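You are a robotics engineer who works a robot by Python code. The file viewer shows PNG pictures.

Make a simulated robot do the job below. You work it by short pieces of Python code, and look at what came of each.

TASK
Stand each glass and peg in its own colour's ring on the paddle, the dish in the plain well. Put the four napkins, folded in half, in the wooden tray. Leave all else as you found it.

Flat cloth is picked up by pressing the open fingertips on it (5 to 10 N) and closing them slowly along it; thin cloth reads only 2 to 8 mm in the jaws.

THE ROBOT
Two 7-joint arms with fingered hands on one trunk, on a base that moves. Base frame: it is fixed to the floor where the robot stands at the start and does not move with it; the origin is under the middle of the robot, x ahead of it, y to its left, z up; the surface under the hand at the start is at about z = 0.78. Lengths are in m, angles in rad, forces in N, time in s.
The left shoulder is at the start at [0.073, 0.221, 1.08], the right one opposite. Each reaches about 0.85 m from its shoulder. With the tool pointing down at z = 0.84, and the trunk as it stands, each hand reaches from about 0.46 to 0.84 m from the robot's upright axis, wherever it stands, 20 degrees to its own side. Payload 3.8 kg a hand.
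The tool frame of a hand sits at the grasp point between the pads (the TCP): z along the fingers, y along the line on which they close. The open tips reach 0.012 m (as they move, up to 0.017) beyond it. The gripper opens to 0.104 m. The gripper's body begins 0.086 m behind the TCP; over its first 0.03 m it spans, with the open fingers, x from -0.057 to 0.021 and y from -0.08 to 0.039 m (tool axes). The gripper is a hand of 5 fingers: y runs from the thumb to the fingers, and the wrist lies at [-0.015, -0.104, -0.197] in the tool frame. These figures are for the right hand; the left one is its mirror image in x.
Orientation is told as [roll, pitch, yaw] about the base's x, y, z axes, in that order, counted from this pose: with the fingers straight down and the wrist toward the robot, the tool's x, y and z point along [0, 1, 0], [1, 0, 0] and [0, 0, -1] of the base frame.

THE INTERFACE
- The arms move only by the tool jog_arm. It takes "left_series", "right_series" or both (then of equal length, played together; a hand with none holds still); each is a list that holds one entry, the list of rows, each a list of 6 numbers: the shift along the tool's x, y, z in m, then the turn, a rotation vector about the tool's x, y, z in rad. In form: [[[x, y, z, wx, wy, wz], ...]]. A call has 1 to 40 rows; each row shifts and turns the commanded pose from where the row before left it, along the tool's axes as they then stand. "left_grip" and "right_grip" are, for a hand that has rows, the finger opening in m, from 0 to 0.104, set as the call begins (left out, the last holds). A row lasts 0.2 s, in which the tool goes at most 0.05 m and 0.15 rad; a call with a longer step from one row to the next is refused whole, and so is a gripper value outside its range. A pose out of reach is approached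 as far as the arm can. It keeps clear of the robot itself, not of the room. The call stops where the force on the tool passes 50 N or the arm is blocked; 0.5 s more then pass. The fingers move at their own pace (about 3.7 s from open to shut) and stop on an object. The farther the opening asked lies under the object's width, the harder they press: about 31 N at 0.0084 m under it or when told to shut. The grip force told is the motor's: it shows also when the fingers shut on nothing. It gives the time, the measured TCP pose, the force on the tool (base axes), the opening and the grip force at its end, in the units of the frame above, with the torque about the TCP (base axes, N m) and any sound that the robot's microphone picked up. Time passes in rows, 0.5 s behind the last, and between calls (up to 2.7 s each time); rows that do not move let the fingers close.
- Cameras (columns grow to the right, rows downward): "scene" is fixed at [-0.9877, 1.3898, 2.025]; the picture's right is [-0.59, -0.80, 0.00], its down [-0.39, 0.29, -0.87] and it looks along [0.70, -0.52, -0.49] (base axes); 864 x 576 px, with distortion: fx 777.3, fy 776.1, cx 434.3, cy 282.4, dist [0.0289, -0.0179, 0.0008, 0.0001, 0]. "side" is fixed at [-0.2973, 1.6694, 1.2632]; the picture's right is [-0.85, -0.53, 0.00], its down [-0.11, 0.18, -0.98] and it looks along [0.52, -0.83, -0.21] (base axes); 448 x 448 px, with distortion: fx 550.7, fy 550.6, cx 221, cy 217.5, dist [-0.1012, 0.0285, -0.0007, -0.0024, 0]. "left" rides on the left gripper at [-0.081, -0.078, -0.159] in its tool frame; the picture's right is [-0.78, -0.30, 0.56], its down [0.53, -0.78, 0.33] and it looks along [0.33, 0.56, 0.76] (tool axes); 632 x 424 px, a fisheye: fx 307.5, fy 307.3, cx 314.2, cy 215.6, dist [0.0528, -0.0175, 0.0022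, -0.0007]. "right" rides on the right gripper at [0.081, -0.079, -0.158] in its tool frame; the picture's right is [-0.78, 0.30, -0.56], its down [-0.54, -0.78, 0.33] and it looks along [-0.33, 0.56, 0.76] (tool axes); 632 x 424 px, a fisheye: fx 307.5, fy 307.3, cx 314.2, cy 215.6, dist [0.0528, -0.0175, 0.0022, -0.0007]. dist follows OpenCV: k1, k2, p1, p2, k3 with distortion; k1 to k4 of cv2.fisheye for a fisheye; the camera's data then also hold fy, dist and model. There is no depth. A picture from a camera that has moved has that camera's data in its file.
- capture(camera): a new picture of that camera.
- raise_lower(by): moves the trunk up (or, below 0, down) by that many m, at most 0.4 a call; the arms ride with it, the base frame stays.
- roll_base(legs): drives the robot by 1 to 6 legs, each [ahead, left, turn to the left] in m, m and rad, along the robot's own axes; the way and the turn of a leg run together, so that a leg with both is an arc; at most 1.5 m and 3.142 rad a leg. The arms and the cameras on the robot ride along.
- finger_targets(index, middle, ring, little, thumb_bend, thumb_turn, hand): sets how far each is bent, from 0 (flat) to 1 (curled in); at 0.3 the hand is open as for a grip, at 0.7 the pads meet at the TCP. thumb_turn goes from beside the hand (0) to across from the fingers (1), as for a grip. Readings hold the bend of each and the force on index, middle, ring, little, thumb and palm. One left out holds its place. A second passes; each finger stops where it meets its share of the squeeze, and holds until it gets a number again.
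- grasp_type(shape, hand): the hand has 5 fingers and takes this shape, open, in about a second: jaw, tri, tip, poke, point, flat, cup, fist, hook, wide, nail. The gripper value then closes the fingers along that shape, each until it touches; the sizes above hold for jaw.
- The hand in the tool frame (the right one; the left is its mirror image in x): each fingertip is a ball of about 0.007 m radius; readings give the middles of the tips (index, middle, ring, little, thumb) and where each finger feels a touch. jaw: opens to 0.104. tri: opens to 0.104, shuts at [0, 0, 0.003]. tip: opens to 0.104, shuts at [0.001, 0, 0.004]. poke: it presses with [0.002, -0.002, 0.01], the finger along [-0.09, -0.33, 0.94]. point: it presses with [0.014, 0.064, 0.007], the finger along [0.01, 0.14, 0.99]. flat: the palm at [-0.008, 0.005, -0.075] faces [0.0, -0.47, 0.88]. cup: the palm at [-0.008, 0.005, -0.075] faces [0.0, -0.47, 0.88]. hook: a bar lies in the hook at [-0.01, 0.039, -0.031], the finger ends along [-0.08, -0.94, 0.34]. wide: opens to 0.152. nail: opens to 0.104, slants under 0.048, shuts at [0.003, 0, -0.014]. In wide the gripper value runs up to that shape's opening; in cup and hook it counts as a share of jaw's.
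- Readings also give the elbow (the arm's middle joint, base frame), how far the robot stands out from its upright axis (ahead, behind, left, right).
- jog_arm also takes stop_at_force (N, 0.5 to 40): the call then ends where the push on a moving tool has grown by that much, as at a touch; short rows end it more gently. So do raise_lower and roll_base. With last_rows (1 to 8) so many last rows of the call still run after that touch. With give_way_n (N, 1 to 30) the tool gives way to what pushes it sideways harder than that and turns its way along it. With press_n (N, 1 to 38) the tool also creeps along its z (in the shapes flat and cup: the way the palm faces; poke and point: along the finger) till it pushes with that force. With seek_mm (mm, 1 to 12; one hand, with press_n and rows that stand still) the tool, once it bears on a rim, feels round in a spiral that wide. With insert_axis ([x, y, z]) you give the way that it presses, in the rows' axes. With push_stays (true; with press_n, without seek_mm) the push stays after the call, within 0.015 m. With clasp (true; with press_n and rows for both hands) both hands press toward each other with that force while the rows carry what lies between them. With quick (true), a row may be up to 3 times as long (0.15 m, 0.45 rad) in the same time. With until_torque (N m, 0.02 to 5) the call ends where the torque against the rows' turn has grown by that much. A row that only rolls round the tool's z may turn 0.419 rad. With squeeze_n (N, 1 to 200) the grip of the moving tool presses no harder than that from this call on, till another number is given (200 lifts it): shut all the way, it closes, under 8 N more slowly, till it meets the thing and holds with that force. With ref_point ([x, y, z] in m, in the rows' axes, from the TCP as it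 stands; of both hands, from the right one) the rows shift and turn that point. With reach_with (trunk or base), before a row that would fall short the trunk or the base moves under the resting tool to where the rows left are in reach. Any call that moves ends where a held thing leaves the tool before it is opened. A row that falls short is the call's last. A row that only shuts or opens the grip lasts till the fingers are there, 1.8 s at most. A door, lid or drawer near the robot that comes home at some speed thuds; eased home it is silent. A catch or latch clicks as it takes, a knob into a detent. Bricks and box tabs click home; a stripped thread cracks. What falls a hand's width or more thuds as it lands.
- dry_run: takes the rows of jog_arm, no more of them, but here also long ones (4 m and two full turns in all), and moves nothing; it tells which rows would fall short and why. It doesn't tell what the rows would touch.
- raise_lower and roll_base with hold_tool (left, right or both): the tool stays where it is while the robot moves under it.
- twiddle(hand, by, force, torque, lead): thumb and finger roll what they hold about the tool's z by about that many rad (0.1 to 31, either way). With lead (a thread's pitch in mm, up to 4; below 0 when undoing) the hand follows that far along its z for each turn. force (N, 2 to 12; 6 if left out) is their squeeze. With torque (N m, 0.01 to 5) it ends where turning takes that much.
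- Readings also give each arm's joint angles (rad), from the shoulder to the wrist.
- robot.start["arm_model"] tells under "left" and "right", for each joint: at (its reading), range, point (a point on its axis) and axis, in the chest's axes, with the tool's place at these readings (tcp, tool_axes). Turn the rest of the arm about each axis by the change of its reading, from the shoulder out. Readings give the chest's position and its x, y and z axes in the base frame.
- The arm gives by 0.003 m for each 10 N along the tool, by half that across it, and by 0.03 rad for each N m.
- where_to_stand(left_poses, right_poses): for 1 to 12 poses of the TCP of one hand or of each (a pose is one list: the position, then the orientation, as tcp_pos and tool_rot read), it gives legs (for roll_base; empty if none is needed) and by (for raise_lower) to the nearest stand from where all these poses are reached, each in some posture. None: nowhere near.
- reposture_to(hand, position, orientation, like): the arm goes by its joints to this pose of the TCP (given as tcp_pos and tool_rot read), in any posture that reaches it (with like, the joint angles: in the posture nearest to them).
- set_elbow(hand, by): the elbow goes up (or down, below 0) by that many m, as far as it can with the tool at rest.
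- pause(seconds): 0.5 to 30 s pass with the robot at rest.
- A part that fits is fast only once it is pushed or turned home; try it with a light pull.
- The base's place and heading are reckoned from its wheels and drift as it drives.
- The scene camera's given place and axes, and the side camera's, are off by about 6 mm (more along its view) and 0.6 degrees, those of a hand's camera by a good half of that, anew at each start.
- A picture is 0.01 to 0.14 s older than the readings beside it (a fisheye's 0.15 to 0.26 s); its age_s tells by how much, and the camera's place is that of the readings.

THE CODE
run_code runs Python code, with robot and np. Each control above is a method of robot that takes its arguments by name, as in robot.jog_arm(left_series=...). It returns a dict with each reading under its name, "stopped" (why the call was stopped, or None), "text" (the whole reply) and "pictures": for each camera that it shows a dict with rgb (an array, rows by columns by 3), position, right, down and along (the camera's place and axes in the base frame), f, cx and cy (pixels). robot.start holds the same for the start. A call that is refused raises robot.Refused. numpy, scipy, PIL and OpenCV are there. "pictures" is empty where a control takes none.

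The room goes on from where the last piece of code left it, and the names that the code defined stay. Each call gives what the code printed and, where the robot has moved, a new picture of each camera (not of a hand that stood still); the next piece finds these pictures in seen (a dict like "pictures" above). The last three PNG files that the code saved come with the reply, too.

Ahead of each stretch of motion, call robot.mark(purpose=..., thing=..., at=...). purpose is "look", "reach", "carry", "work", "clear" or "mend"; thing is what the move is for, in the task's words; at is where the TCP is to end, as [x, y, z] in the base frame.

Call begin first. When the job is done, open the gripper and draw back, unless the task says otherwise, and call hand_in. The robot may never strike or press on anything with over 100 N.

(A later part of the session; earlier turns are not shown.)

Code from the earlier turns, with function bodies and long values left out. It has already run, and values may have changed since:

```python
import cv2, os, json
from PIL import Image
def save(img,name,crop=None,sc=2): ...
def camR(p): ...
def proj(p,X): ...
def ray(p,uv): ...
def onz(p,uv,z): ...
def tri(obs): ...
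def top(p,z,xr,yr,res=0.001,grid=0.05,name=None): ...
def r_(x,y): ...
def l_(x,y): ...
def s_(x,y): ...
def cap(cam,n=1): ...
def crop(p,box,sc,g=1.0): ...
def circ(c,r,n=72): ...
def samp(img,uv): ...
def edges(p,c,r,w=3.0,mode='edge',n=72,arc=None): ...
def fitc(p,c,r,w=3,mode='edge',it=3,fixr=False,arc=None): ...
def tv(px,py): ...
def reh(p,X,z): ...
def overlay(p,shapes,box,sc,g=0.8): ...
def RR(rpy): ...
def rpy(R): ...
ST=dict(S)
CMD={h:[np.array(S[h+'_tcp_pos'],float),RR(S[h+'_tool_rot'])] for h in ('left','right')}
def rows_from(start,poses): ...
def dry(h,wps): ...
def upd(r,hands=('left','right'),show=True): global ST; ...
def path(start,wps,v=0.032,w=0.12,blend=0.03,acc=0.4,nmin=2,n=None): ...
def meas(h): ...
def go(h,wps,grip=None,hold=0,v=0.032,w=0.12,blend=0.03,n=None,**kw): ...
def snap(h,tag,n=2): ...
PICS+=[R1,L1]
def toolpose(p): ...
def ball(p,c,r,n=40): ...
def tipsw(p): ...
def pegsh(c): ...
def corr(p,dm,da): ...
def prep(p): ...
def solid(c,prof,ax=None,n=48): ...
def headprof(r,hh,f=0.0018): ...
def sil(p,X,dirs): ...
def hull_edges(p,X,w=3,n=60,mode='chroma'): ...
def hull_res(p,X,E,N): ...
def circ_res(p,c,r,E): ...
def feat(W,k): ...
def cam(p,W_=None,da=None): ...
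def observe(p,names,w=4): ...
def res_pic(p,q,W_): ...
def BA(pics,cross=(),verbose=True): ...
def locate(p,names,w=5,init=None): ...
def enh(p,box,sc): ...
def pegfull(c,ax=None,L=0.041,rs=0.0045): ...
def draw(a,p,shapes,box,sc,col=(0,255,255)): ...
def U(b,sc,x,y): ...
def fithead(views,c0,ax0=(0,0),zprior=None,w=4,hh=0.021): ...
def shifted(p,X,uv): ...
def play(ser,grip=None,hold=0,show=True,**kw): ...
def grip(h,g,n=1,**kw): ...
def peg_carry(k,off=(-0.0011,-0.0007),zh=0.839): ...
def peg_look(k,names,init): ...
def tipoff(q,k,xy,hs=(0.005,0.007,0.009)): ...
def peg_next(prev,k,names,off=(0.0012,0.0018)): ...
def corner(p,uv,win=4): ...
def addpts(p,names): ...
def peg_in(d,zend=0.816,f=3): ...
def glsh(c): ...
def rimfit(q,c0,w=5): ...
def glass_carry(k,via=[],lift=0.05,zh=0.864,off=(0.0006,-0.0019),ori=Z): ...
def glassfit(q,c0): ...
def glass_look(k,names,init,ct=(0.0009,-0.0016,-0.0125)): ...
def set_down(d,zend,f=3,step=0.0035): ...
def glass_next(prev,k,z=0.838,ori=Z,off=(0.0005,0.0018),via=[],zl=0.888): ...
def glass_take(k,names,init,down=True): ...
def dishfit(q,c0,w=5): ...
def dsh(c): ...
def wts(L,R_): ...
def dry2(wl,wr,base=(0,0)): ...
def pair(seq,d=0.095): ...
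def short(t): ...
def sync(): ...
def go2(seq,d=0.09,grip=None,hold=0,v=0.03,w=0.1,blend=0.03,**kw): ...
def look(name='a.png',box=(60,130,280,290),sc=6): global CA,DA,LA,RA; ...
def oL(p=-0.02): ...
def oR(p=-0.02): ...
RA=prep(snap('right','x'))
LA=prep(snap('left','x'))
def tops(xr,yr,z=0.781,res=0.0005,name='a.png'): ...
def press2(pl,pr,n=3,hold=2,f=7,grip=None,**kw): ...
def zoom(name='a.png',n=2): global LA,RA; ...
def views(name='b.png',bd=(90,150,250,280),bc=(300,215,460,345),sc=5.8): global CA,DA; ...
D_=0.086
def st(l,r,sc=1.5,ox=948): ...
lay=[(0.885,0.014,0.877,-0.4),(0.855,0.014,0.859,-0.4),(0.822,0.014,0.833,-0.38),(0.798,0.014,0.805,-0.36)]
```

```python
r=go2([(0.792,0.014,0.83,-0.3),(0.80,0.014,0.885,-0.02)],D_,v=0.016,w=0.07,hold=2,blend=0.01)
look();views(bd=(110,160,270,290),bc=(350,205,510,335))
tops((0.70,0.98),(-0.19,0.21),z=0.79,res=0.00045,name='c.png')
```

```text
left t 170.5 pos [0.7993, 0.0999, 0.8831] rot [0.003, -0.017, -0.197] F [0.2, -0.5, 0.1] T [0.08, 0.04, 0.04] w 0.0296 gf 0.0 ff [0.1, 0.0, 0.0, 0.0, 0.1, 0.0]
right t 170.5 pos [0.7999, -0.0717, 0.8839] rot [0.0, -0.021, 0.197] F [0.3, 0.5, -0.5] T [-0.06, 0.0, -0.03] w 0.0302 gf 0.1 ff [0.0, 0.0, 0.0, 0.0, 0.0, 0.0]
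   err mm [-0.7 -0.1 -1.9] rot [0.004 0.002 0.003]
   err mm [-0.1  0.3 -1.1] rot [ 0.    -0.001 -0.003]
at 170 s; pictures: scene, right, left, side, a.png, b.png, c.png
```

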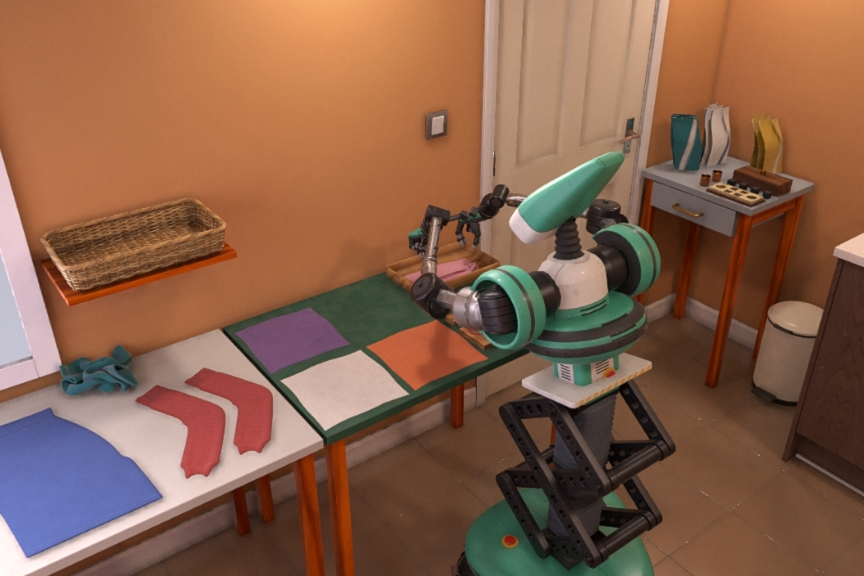

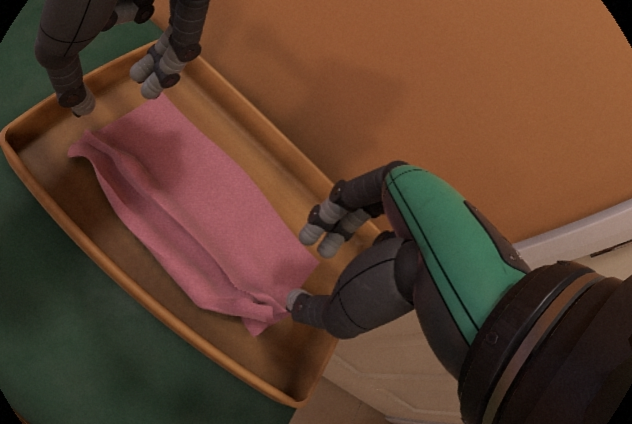

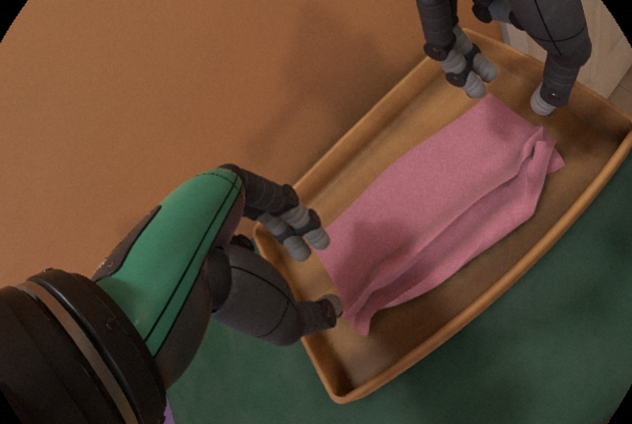

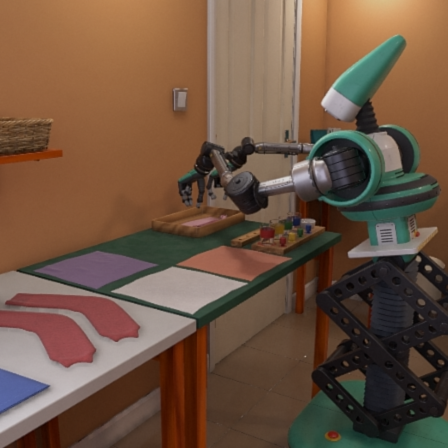

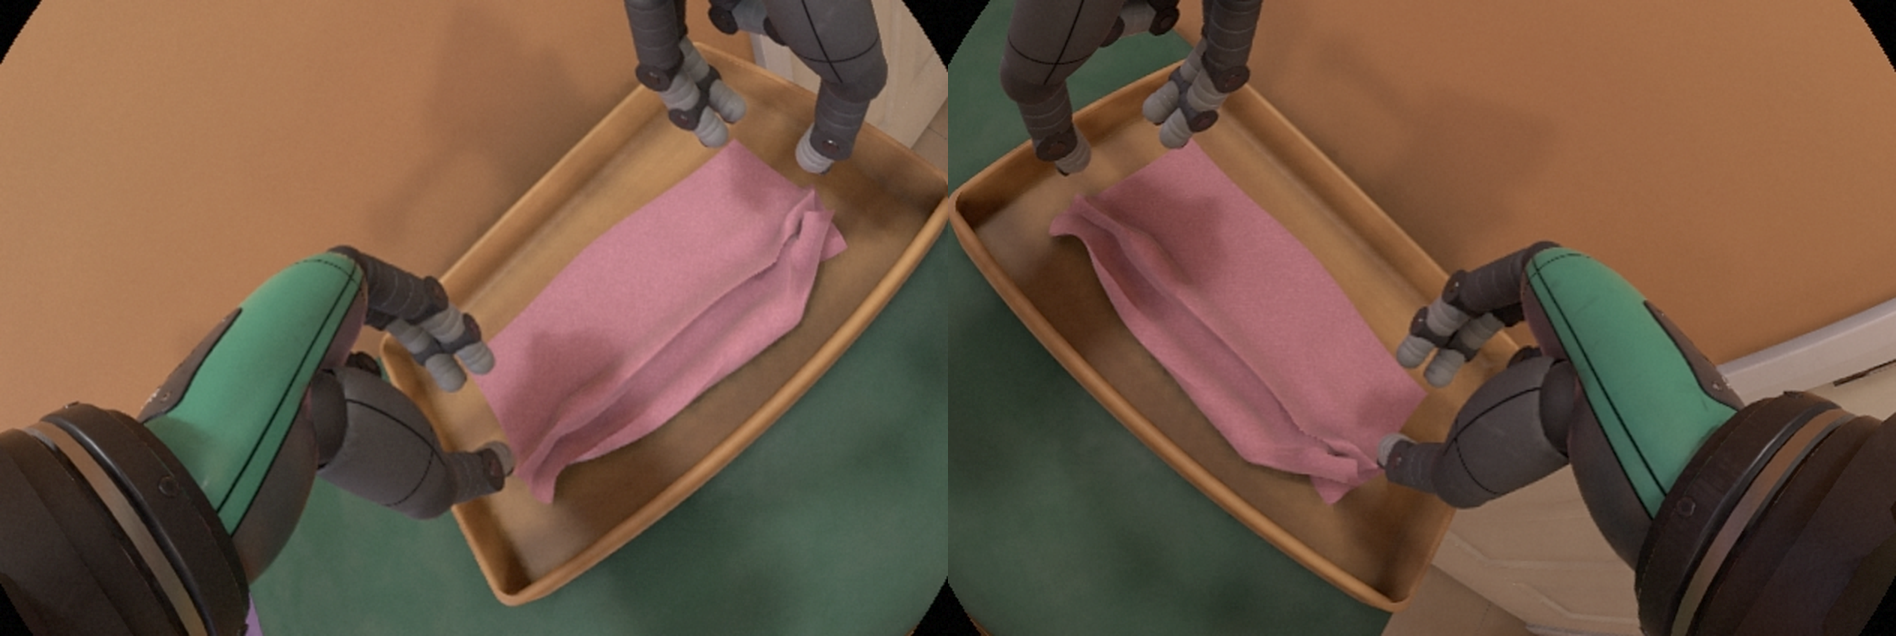

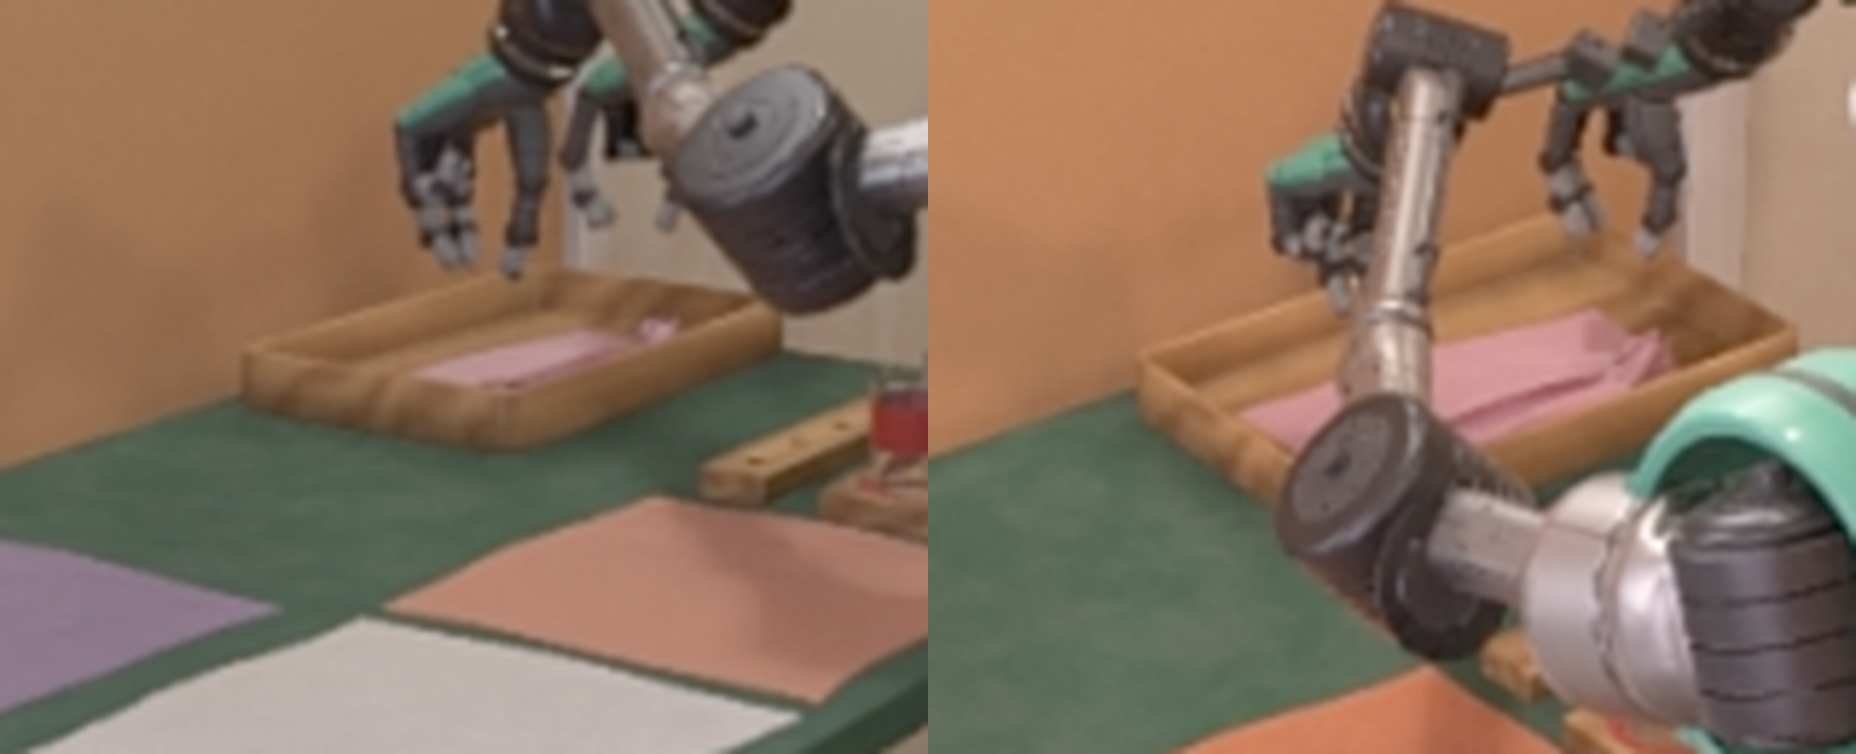

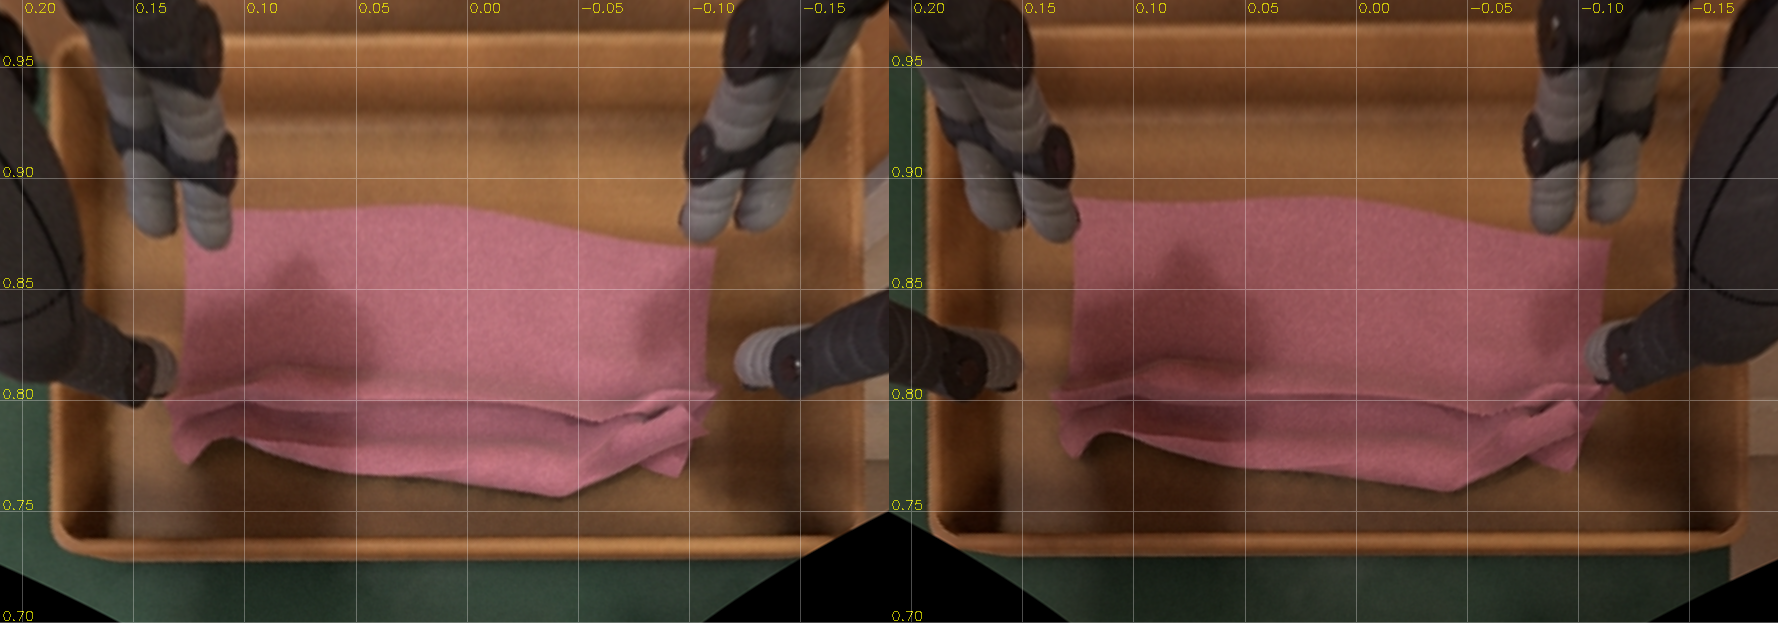

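```python
RA=prep(snap('right','x',4));LA=prep(snap('left','x',4))
def con(a,lo=40,hi=215): return np.clip((a.astype(float)-lo)/(hi-lo)*255,0,255).astype(np.uint8)
Image.fromarray(np.vstack([np.hstack([con(crop(LA,(470,90,590,220),7)),con(crop(RA,(190,235,310,365),7))]),np.hstack([con(crop(LA,(315,250,435,350),7)),con(crop(RA,(55,100,175,200),7))])])).save('a.png')
```

```text
at 170 s; pictures: a.png
```

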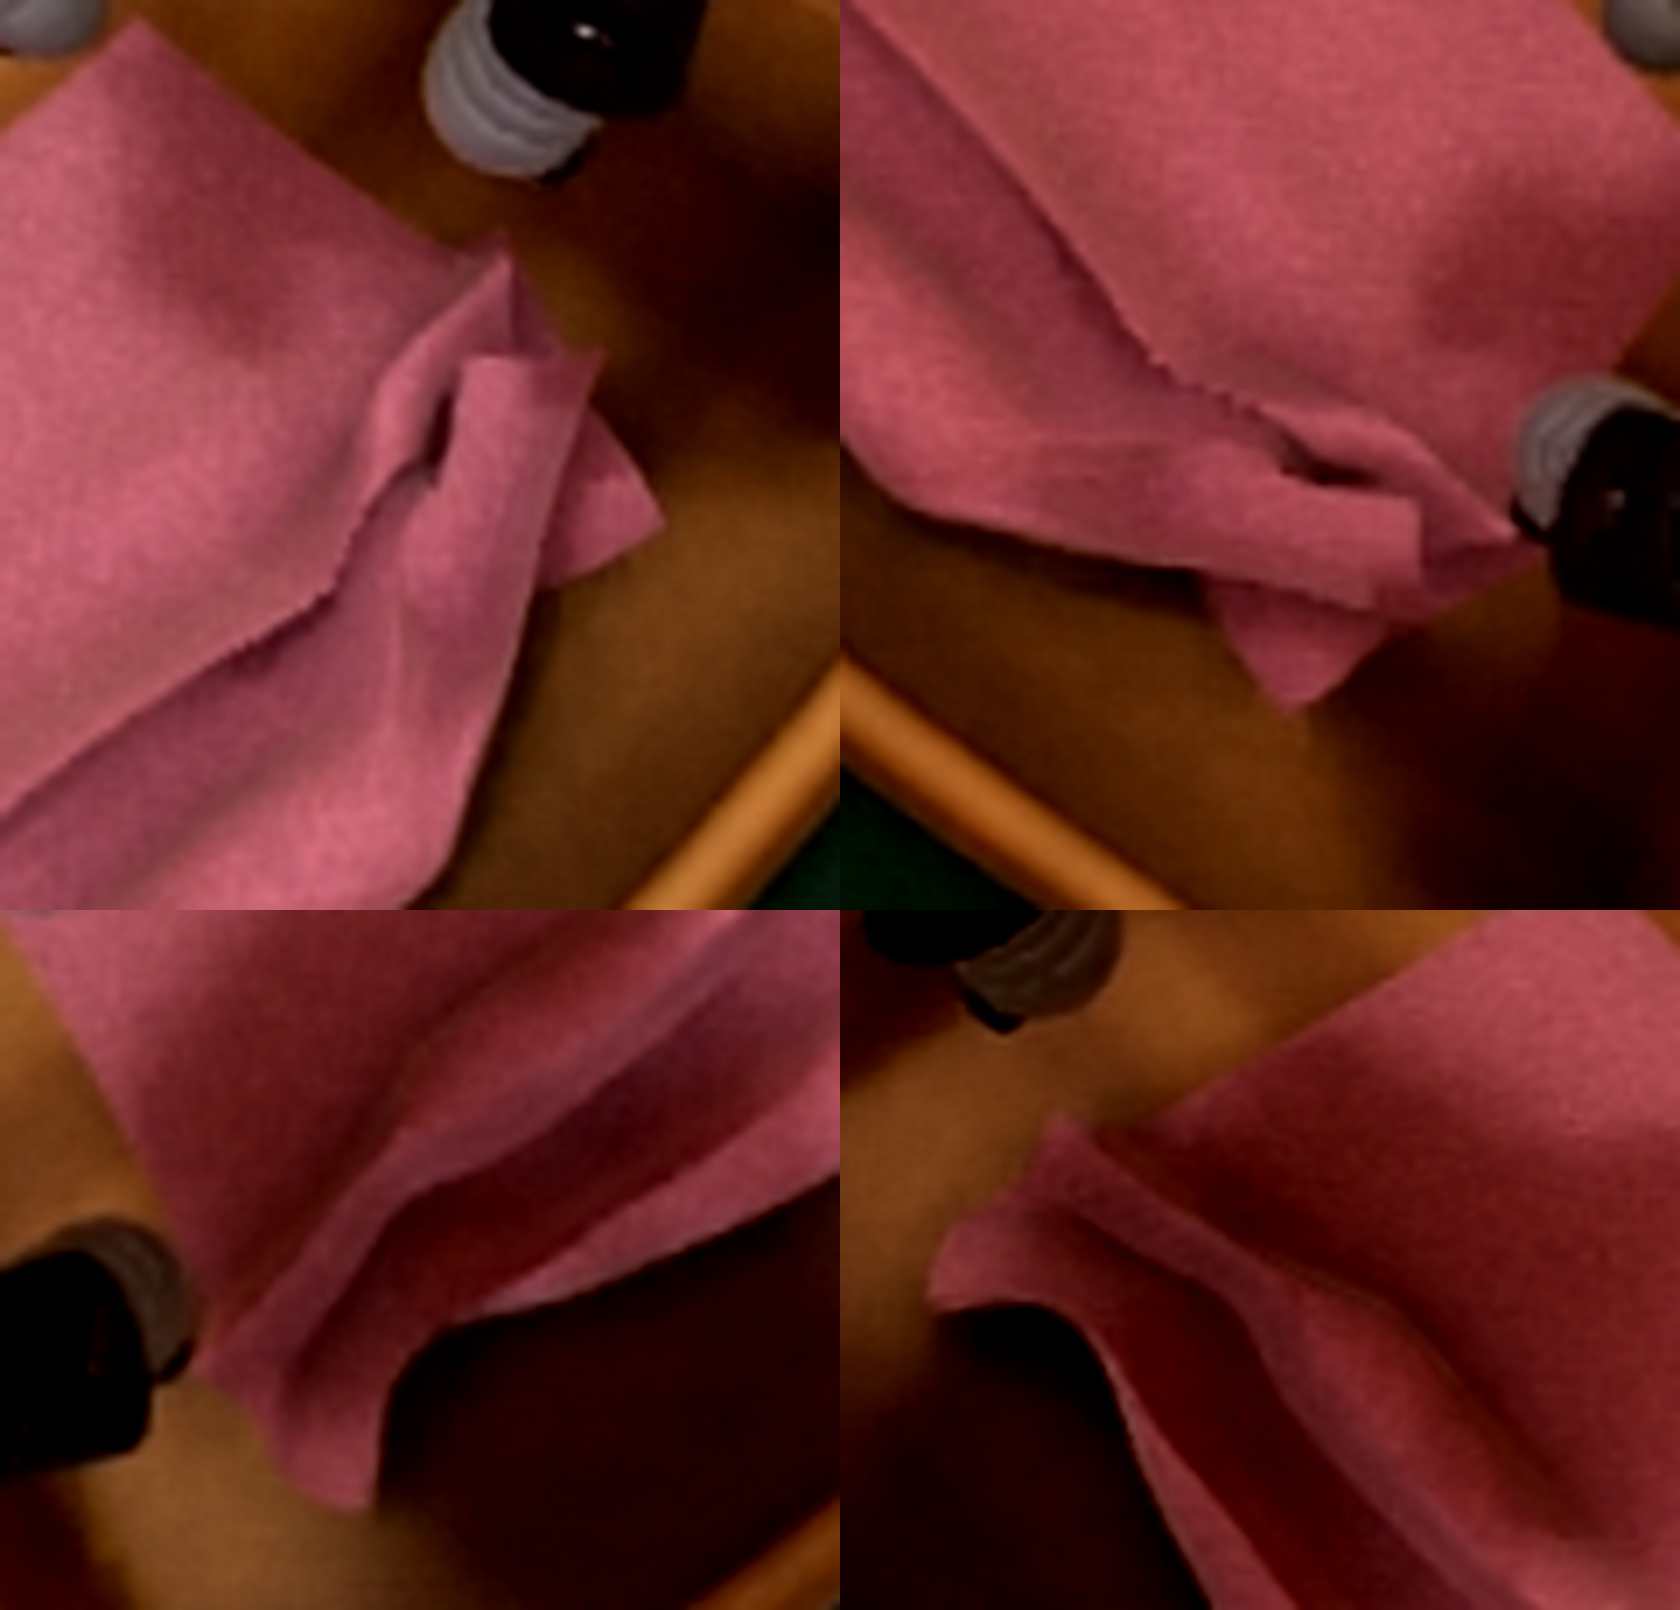

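```python
def stereo_h(qa,qb,xr,yr,zs,res=0.001,win=4.0):
    cost=[]
    for z in zs:
        A=top(qa,z,xr,yr,res,grid=0).astype(np.float32);B=top(qb,z,xr,yr,res,grid=0).astype(np.float32)
        f=lambda I:(lambda g:cv2.GaussianBlur(g,(0,0),0.8)-cv2.GaussianBlur(g,(0,0),4))(np.log(I[...,0]+I[...,2]+10))
        a,b=f(A),f(B);G=lambda x:cv2.GaussianBlur(x,(0,0),win)
        cost.append(G(a*b)/np.sqrt(G(a*a)*G(b*b)+1e-10))
    C=np.array(cost);return np.array(zs)[C.argmax(0)],C.max(0)
# align the two hand cameras on tray corners and napkin corners first
pairs=[((734,141),(1426,394)),((846,247),(1332,504)),((510,604),(951,203)),((549,503),(1052,232)),((815,188),(1387,467)),((799,324),(1246,461))]
for l,r_ in pairs: print(st(l,r_))
pairs2=[((665,522),(1292,712),'corner'),((468,358),(1418,497),'r2 top far'),((603,352),(1372,607),'r2 top near'),((508,262),(1515,540),'r1 apex'),((442,425),(1325,475),'slit'),((447,870),(900,497),'belly')]
for l,r_,n in pairs2: print(n,tri([(cam(LA),U((470,90),7,*l)),(cam(RA),U((190,235),7,r_[0]-840,r_[1]))]))
for l,r_,n in [((200,1368),(1060,1110),'L r1 end'),((368,1510),(935,1305),'L tip'),((432,1335),(1050,1305),'L notch'),((400,1200),(1240,1325),'L r1')]:
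    print(n,tri([(cam(LA),U((315,250),7,l[0],l[1]-910)),(cam(RA),U((55,100),7,r_[0]-840,r_[1]-910))]))
```

```text
(array([ 0.8819, -0.1221,  0.7702]), [array([-1.1, -1.2]), array([-1.1,  1.1])])
(array([ 0.7729, -0.1051,  0.7693]), [array([-1.5, -1.7]), array([-1.4,  1.6])])
(array([0.7322, 0.1603, 0.8243]), [array([-1.3, -2.9]), array([-2.7,  1.8])])
(array([0.7743, 0.1277, 0.7878]), [array([-1.3, -2. ]), array([-1.9,  1.6])])
(array([ 0.8084, -0.117 ,  0.7857]), [array([-2.2, -2.8]), array([-2.4,  2.4])])
(array([ 0.7585, -0.0437,  0.7839]), [array([-1.2, -1.3]), array([-1.1,  1.3])])
corner (array([ 0.7694, -0.1002,  0.7801]), [array([-1.2, -1.3]), array([-1. ,  1.3])])
r2 top far (array([ 0.7972, -0.0931,  0.7968]), [array([-1.4, -1.5]), array([-1.3,  1.4])])
r2 top near (array([ 0.7692, -0.0802,  0.84  ]), [array([-0.4, -0.3]), array([-0.3,  0.4])])
r1 apex (array([ 0.8017, -0.108 ,  0.7959]), [array([-1. , -1.1]), array([-0.9,  1.1])])
slit (array([ 0.7886, -0.0781,  0.8079]), [array([-0.6, -0.6]), array([-0.5,  0.7])])
belly (array([ 0.7555, -0.0402,  0.8013]), [array([-1.3, -1.5]), array([-1.3,  1.5])])
L r1 end (array([0.7959, 0.1295, 0.8047]), [array([-1.3, -1.8]), array([-1.6,  1.5])])
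L tip (array([0.7724, 0.1257, 0.7903]), [array([-1.1, -1.6]), array([-1.5,  1.3])])
L notch (array([0.7682, 0.0917, 0.8405]), [array([-0.7, -0.9]), array([-0.8,  0.8])])
L r1 (array([0.8085, 0.1057, 0.7709]), [array([-0.4, -0.5]), array([-0.4,  0.5])])
at 170 s; pictures: none, as the robot has not moved
```

```python
import inspect
look()
views(bd=(110,160,270,290), bc=(350,205,510,335))
print(CMD)
```

```text
{'left': [array([0.8  , 0.1  , 0.885]), array([[ 0.1987,  0.9799,  0.0196],
       [ 0.9801, -0.1986, -0.004 ],
       [ 0.    ,  0.02  , -0.9998]])], 'right': [array([ 0.8  , -0.072,  0.885]), array([[-0.1987,  0.9799,  0.0196],
       [ 0.9801,  0.1986,  0.004 ],
       [-0.    ,  0.02  , -0.9998]])]}
at 170 s; pictures: a.png, b.png
```

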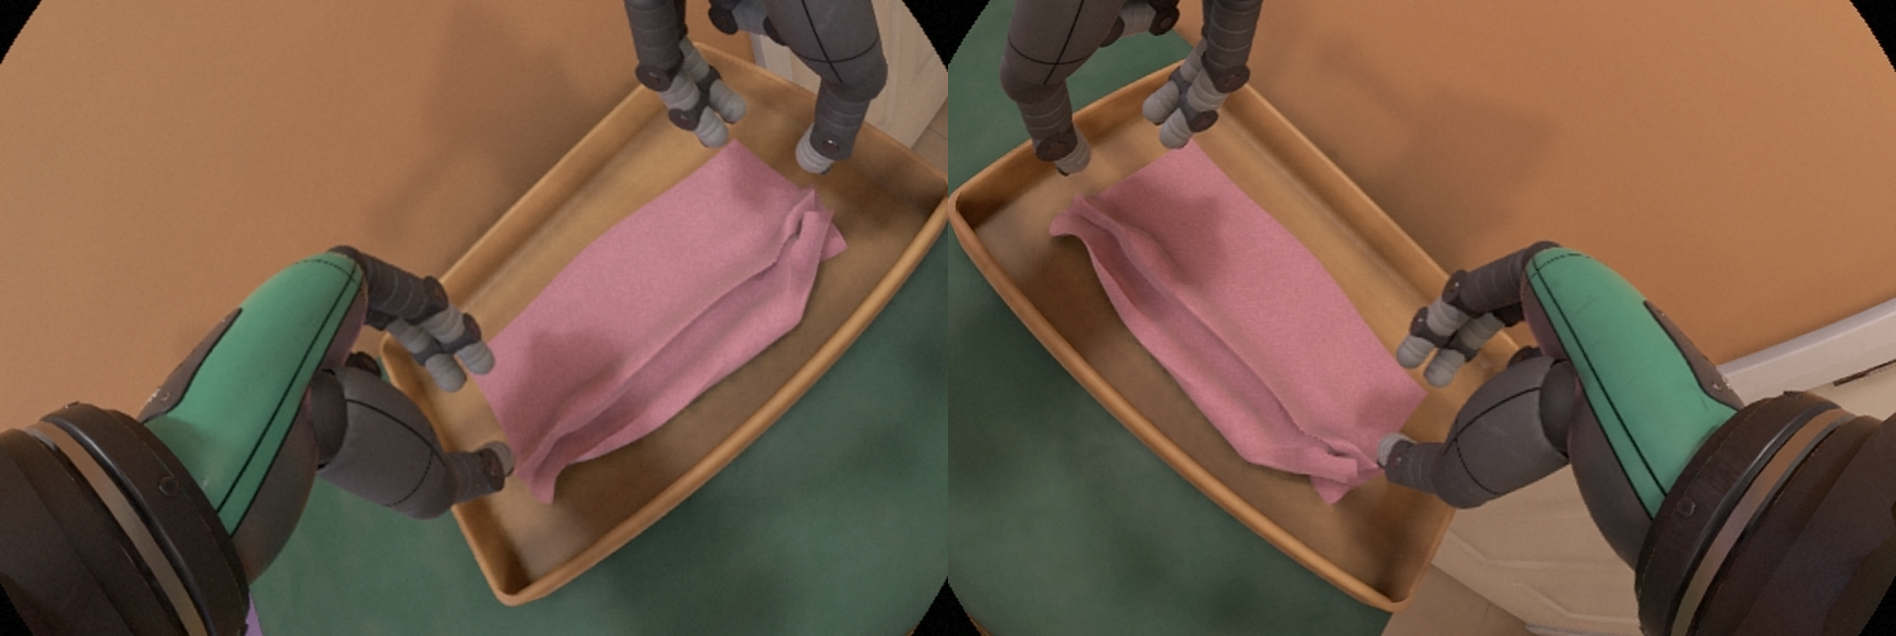

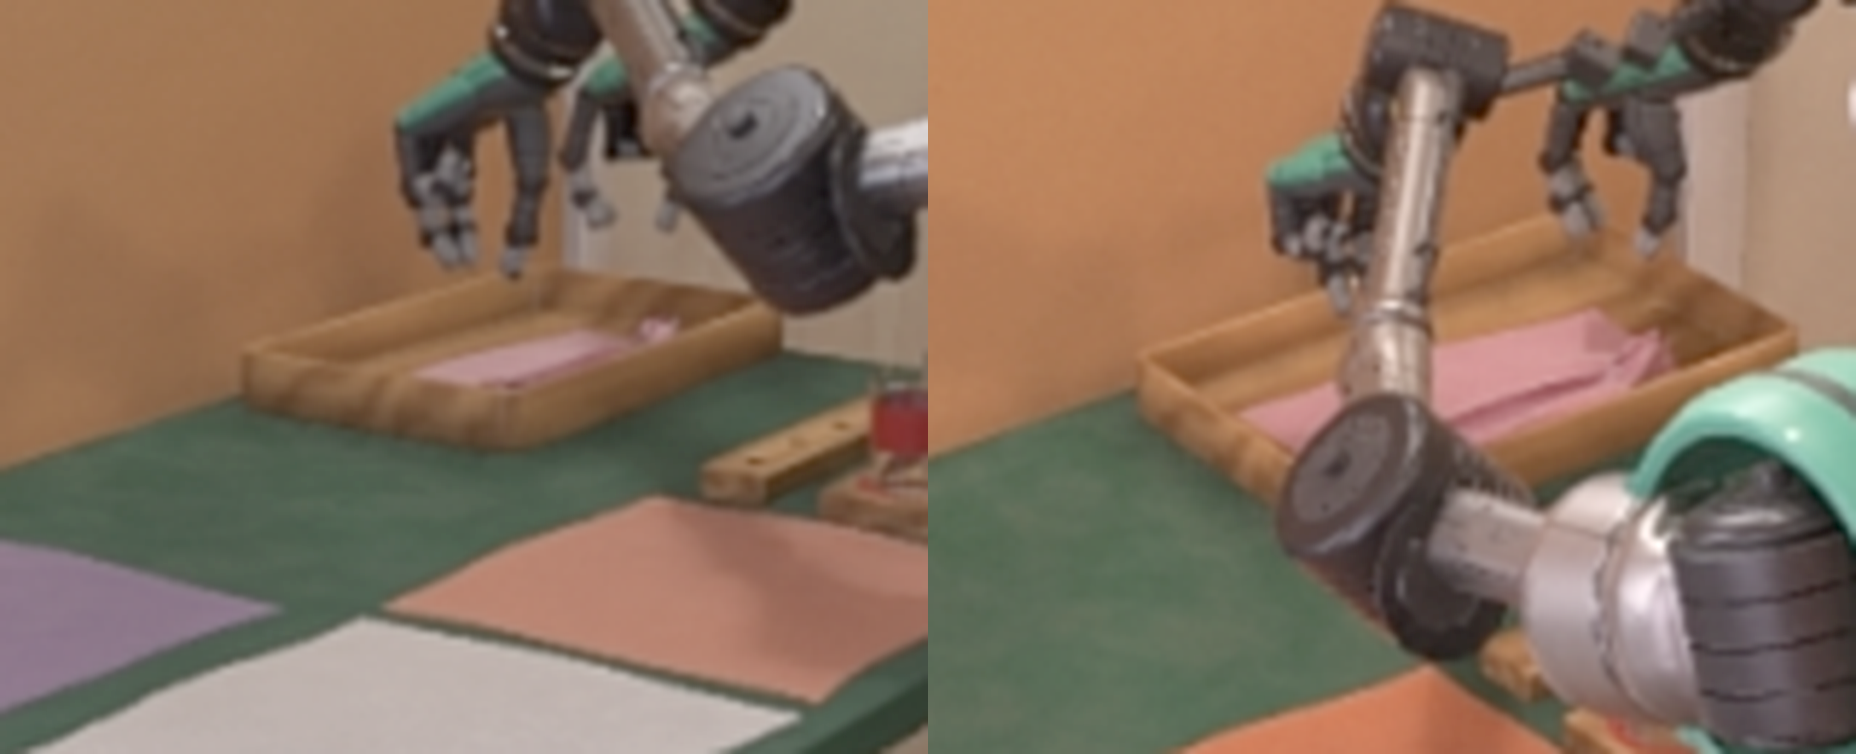

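```python
RA=prep(snap('right','x',6)) ;LA=prep(snap('left','x',6))
Image.fromarray(crop(LA,(300,80,590,350),5,0.8)).save('a.png')
Image.fromarray(crop(RA,(50,80,340,350),5,0.8)).save('b.png')
tops((0.72,0.95),(-0.16,0.18),0.787,0.0004,'c.png')
```

```text
at 170 s; pictures: a.png, b.png, c.png
```

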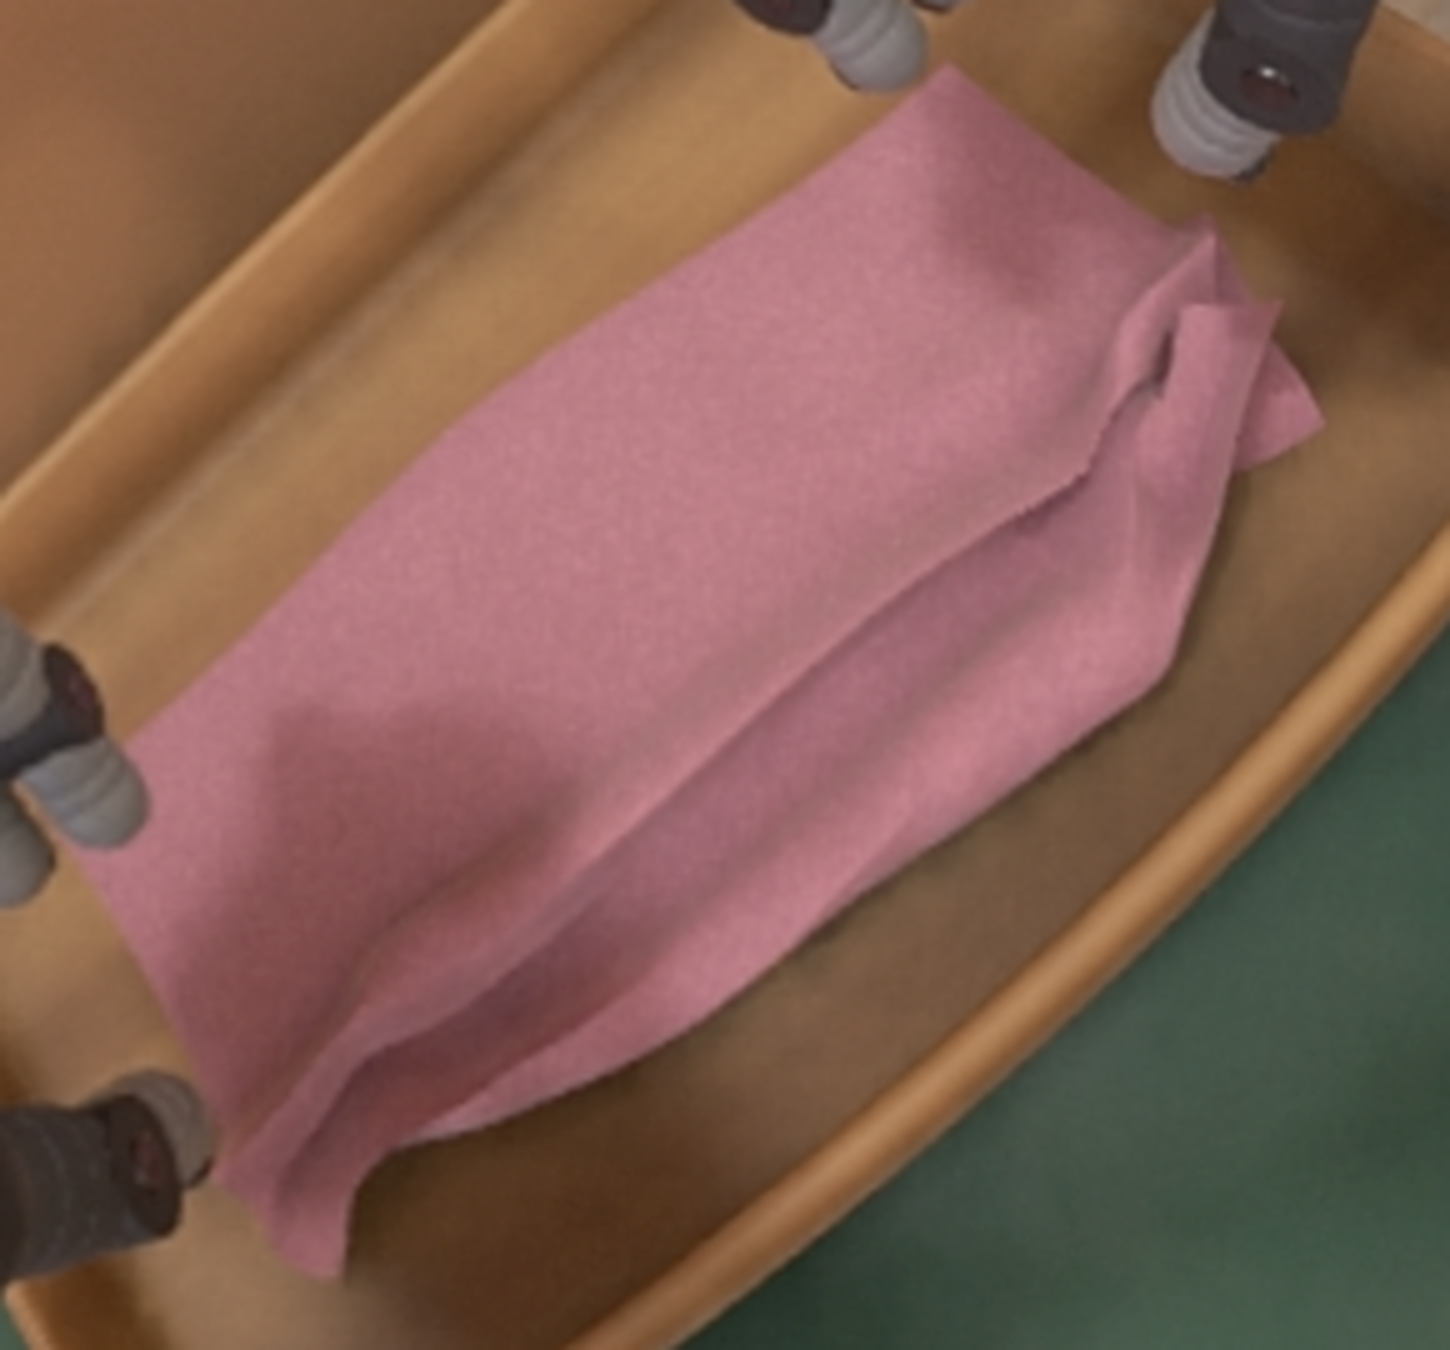

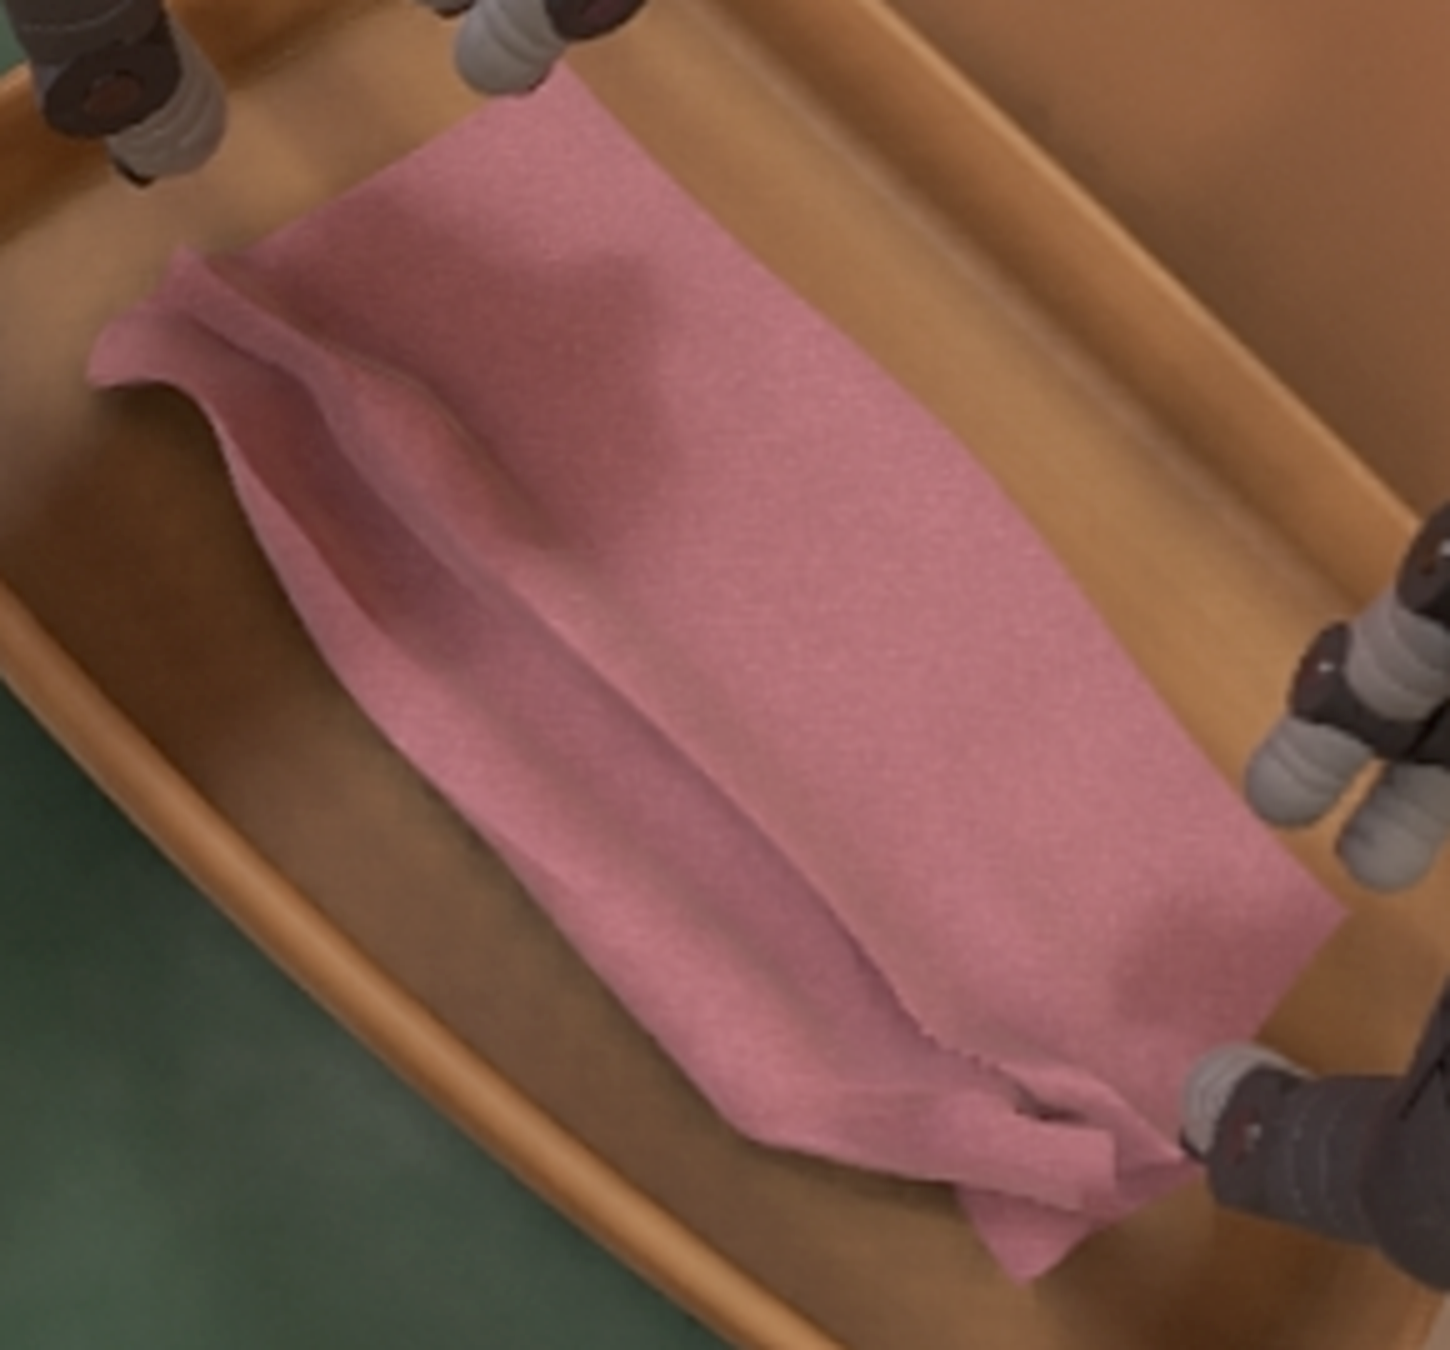

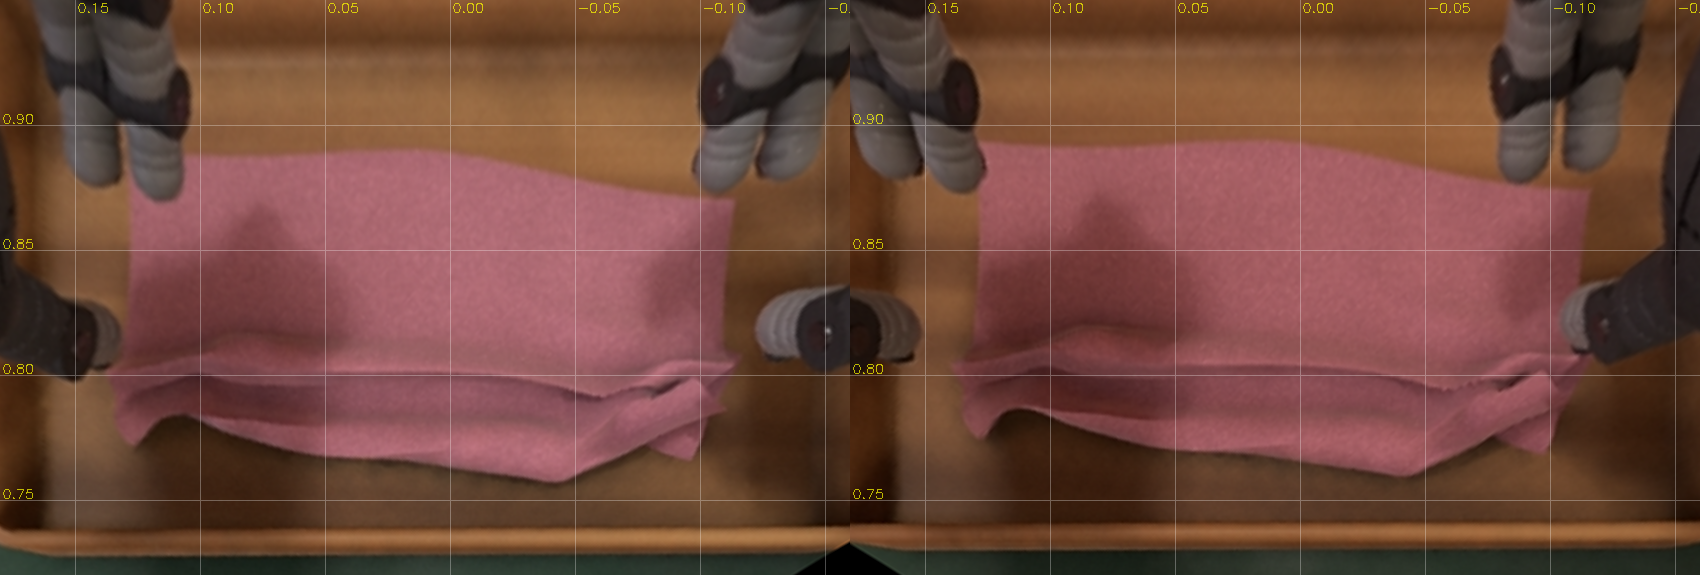

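```python
def two(i,box=(0,0,632,424),sc=1.5):
    return np.hstack([crop(PICS[i+1],box,sc,0.8),crop(PICS[i],box,sc,0.8)])
Image.fromarray(np.vstack([two(62),two(64)])).save('a.png')
Image.fromarray(np.vstack([two(66),two(68)])).save('b.png')
Image.fromarray(np.vstack([two(70),two(72)])).save('c.png')
```

```text
at 170 s; pictures: a.png, b.png, c.png
```

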